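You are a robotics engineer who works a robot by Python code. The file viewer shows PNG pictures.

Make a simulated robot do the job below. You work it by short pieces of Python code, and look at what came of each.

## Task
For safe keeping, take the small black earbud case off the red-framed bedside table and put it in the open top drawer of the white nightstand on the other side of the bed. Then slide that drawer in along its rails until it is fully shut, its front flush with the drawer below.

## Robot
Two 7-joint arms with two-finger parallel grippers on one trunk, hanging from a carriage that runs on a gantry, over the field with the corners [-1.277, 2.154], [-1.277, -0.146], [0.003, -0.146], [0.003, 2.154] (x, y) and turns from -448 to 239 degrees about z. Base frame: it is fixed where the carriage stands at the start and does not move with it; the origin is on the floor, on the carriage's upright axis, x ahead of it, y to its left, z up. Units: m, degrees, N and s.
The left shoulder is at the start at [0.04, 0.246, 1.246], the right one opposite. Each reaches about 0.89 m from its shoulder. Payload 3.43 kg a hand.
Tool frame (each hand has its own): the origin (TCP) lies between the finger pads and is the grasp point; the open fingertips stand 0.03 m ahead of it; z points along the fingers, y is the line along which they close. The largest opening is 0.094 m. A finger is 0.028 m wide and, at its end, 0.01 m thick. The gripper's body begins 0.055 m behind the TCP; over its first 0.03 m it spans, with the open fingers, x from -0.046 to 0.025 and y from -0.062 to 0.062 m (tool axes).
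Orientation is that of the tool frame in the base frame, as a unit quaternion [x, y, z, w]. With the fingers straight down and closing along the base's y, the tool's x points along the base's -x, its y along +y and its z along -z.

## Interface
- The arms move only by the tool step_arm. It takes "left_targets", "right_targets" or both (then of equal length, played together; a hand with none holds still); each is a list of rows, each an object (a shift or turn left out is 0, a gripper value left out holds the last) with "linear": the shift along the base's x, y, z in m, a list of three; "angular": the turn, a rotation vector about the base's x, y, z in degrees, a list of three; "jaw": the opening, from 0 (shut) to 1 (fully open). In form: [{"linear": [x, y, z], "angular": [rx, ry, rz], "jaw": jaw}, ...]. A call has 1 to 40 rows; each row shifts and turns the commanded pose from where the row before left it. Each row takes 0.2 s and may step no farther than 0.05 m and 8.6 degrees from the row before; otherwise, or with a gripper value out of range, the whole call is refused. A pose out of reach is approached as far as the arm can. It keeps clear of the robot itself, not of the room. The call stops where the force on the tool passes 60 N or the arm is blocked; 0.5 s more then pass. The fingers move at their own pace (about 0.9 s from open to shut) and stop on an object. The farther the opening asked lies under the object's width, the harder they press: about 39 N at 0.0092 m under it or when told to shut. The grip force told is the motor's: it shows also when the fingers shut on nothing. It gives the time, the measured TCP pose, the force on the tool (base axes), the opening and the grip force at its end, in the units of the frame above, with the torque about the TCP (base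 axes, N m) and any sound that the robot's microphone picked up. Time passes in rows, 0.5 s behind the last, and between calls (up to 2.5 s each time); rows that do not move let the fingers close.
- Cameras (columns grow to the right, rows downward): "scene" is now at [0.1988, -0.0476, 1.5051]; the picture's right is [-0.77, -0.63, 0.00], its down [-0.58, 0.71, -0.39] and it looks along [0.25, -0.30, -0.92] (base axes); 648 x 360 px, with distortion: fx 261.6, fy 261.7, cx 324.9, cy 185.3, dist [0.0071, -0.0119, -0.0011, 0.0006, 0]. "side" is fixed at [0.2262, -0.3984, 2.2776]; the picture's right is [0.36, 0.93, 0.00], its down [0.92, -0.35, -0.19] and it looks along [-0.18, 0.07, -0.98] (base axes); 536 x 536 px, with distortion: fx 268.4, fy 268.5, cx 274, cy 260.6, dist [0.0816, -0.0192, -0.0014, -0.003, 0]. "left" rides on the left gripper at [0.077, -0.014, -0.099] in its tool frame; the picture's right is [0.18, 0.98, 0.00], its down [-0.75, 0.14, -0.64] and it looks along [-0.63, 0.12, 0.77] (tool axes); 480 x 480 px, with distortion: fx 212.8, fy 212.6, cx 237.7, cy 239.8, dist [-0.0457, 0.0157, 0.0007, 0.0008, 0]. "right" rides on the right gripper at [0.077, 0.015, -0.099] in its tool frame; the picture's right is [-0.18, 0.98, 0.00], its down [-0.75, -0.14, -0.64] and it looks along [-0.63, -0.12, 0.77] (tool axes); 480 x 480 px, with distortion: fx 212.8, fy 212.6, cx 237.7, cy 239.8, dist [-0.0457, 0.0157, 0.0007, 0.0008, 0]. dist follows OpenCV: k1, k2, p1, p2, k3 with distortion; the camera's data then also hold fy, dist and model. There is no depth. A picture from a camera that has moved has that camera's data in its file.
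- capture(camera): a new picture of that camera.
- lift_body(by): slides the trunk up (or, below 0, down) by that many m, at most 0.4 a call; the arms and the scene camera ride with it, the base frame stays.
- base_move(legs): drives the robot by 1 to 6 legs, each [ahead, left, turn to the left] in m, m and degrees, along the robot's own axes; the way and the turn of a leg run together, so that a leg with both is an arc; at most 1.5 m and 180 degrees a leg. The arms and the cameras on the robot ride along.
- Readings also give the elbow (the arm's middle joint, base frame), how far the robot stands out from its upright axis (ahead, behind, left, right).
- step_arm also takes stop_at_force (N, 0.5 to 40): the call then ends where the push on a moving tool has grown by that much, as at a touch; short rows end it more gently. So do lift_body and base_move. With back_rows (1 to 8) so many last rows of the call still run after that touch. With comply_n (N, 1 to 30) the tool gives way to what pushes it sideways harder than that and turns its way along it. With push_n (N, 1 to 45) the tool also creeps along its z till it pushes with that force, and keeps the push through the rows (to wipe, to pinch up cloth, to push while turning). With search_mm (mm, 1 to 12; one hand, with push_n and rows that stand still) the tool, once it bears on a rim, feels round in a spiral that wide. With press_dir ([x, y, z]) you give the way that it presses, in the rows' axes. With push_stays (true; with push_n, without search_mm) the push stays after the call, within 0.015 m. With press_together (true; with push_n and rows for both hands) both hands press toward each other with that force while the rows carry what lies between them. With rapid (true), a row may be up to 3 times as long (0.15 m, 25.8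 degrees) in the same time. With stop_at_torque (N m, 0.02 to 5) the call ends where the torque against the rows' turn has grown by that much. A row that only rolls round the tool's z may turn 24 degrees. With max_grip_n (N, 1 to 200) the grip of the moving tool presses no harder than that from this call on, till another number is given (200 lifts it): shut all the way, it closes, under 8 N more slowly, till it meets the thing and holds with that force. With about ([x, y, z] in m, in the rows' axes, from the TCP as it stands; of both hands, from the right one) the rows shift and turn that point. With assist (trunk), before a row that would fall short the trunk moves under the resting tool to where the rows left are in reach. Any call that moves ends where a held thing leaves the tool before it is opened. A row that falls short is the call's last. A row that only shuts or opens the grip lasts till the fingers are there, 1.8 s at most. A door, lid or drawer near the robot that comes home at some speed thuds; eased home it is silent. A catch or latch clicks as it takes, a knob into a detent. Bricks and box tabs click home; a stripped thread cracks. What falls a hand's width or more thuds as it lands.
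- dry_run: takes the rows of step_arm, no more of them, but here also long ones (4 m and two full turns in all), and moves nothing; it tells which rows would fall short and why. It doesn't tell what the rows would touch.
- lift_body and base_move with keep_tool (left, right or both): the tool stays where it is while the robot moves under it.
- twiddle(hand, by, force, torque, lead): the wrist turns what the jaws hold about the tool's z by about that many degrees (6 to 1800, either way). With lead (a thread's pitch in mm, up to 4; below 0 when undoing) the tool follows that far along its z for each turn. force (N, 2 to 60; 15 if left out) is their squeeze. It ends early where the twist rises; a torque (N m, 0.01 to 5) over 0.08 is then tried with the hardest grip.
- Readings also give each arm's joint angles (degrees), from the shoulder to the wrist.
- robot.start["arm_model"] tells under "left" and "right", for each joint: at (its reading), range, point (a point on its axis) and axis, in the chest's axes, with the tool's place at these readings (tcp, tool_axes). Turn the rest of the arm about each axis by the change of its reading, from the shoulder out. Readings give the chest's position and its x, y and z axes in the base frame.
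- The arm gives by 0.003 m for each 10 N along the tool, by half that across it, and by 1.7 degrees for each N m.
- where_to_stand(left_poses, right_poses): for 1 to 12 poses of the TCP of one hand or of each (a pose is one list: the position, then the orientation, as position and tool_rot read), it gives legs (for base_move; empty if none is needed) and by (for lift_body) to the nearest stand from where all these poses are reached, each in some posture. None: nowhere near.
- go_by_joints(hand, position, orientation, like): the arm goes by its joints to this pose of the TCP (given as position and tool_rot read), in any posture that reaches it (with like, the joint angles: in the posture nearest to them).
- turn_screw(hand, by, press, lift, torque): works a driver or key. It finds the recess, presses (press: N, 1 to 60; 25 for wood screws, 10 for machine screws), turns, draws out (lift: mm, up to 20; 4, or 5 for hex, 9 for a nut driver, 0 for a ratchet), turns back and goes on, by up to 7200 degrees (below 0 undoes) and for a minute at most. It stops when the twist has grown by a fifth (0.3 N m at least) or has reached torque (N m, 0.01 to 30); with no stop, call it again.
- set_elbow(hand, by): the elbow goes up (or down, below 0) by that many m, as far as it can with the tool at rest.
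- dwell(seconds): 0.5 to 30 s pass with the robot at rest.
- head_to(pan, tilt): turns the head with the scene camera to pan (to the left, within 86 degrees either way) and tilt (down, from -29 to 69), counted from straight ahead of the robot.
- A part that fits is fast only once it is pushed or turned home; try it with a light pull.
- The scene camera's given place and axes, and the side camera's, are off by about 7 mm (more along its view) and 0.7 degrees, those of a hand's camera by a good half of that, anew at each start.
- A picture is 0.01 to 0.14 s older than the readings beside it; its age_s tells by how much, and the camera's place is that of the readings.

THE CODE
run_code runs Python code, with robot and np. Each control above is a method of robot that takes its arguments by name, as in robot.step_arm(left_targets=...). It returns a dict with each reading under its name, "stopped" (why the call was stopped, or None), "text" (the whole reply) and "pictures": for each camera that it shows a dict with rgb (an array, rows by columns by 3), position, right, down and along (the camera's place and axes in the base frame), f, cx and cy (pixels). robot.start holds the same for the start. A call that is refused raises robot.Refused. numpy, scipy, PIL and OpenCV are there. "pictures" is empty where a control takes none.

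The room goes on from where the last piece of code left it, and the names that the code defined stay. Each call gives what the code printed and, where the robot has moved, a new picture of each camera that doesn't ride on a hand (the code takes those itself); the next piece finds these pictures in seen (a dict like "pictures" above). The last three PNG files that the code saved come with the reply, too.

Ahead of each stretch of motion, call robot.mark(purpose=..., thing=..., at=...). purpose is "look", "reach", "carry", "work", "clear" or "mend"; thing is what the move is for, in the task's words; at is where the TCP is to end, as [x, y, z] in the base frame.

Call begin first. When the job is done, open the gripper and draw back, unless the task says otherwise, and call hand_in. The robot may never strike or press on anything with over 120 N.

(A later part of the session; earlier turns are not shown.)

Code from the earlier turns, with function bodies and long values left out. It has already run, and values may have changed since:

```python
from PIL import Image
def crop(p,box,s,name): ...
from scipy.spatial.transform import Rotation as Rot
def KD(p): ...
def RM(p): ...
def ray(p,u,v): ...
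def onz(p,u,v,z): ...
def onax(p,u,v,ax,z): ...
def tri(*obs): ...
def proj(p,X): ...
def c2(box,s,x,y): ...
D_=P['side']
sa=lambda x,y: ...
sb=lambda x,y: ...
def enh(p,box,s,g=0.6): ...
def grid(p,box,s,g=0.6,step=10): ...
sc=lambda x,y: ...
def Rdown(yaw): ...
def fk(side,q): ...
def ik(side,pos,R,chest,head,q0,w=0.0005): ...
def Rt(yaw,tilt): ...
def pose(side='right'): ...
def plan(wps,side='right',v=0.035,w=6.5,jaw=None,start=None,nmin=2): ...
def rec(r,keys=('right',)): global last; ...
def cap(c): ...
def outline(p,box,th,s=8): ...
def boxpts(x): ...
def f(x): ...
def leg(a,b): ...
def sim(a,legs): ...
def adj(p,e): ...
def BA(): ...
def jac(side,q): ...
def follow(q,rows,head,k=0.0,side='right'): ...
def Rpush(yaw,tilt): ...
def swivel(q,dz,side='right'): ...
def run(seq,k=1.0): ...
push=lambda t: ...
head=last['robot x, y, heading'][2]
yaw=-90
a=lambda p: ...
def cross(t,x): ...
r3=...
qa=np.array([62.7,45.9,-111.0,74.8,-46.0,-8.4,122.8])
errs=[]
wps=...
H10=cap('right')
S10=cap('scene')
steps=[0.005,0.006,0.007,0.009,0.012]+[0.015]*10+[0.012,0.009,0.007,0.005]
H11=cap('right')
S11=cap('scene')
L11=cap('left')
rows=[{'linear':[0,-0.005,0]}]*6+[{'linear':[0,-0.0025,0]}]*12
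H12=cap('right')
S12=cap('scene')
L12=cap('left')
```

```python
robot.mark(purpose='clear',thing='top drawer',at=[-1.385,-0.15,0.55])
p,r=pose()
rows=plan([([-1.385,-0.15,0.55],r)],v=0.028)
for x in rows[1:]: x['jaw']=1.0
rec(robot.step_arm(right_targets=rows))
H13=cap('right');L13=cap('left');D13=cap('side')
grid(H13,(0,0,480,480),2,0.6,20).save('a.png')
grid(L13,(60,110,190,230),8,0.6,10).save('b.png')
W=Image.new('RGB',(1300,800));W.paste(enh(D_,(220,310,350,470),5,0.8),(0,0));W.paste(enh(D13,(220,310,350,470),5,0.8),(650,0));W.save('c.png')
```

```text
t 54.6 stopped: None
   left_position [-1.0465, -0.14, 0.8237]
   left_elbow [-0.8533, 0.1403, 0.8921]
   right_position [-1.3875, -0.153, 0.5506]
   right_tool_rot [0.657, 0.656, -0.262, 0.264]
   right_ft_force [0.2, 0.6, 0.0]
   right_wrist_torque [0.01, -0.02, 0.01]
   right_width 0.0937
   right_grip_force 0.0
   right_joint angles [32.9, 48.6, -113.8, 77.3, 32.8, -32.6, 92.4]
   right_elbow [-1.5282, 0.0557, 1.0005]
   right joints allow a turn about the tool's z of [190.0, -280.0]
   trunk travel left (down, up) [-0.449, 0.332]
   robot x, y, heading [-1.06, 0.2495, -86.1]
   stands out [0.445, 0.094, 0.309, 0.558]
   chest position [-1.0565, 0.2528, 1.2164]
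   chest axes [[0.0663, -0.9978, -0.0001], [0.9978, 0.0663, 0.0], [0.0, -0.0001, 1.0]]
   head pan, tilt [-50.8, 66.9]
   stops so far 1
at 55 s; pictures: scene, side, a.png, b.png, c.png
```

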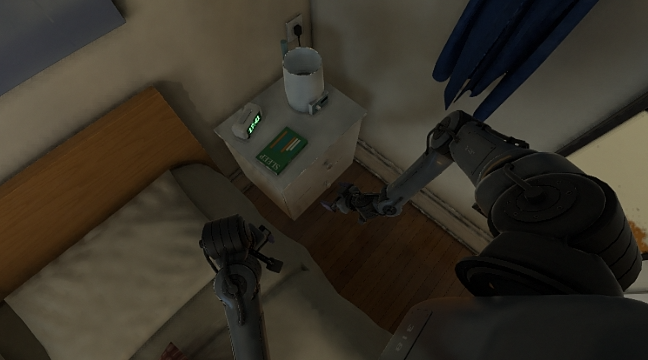

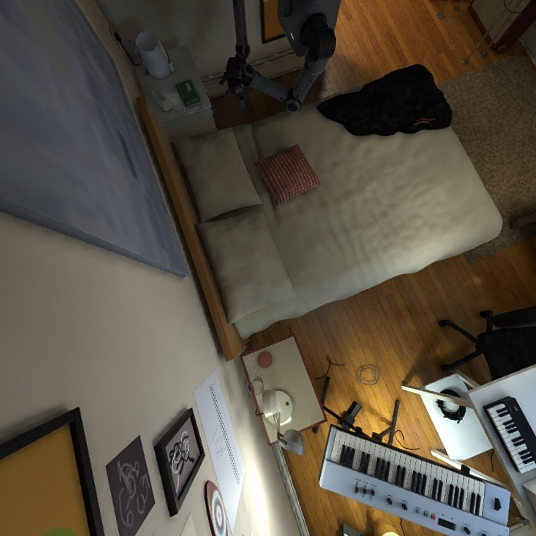

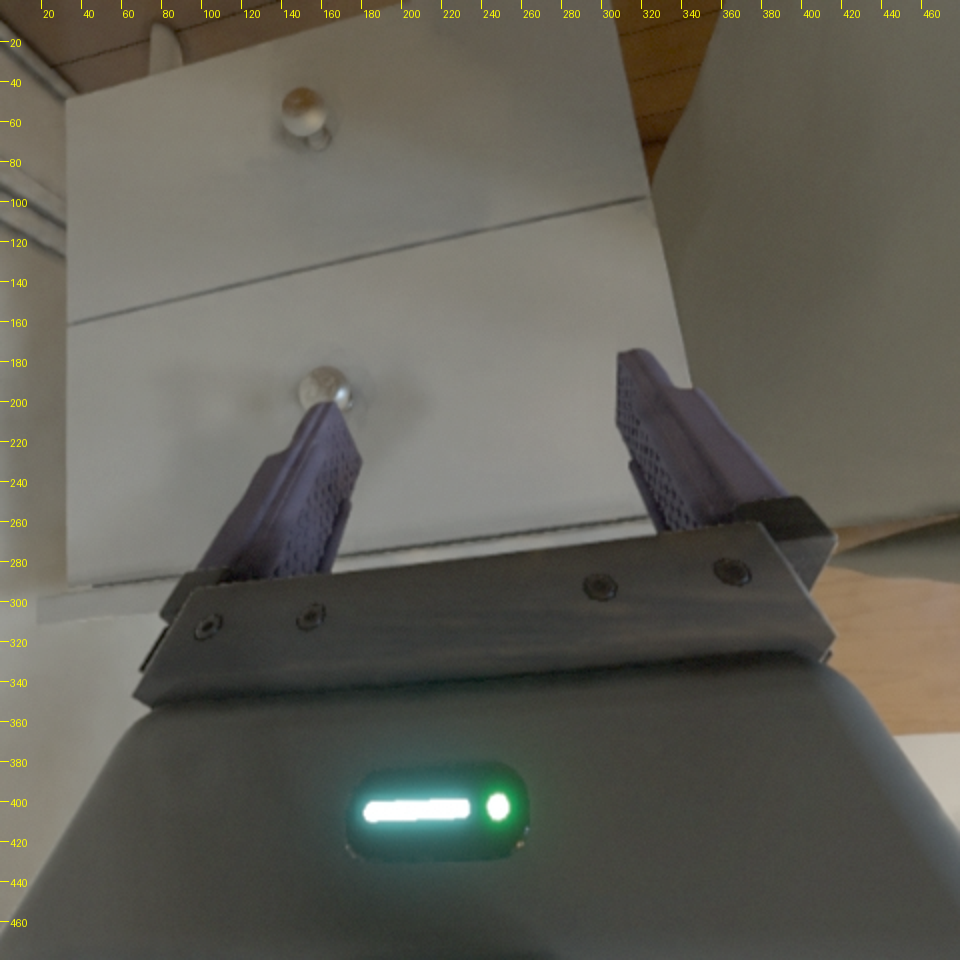

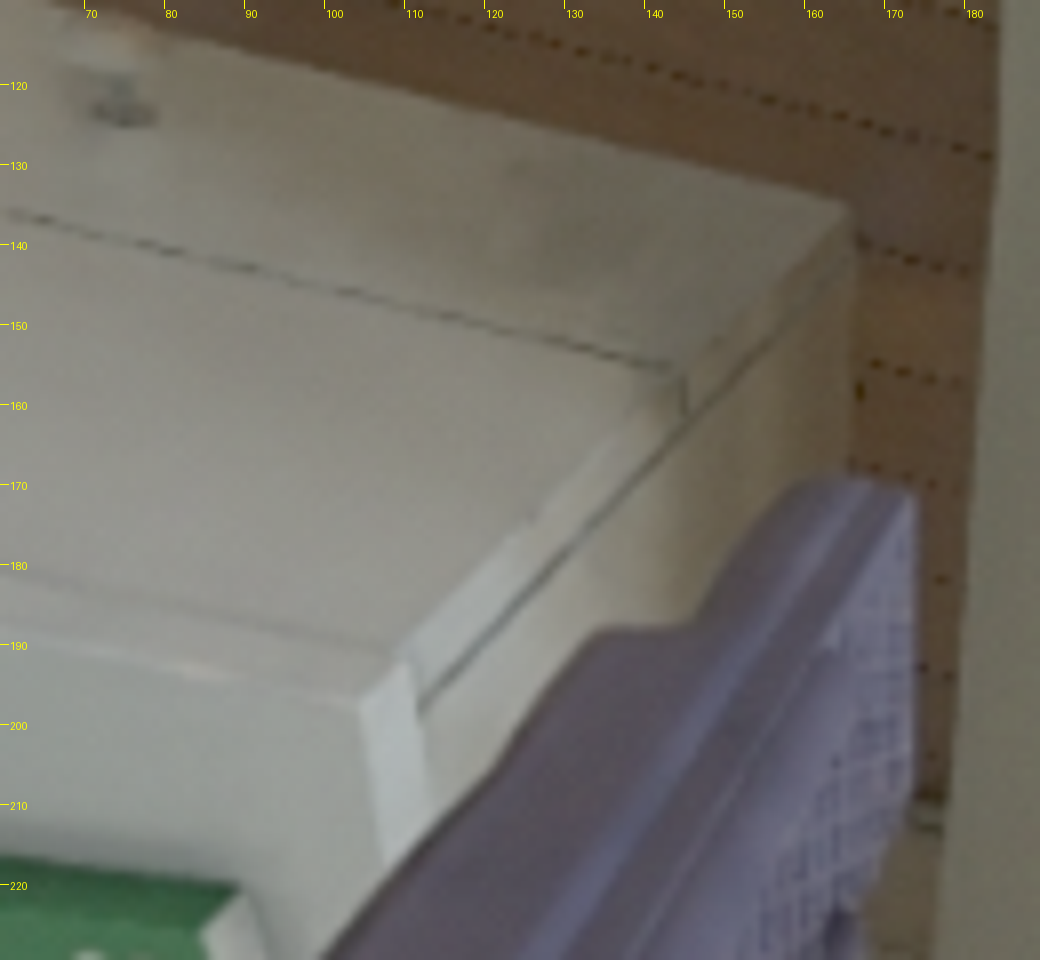

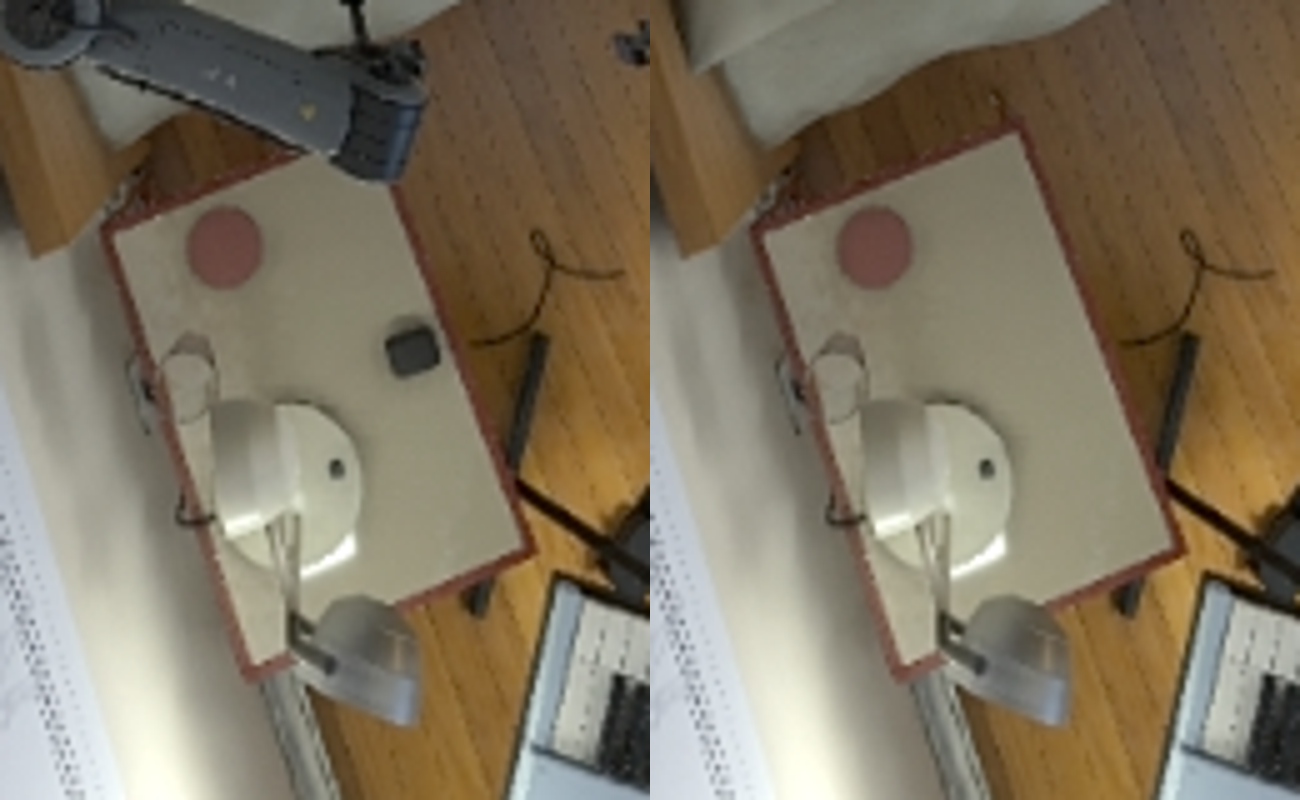

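Request:
hand_in()

```text
Handed in.
```

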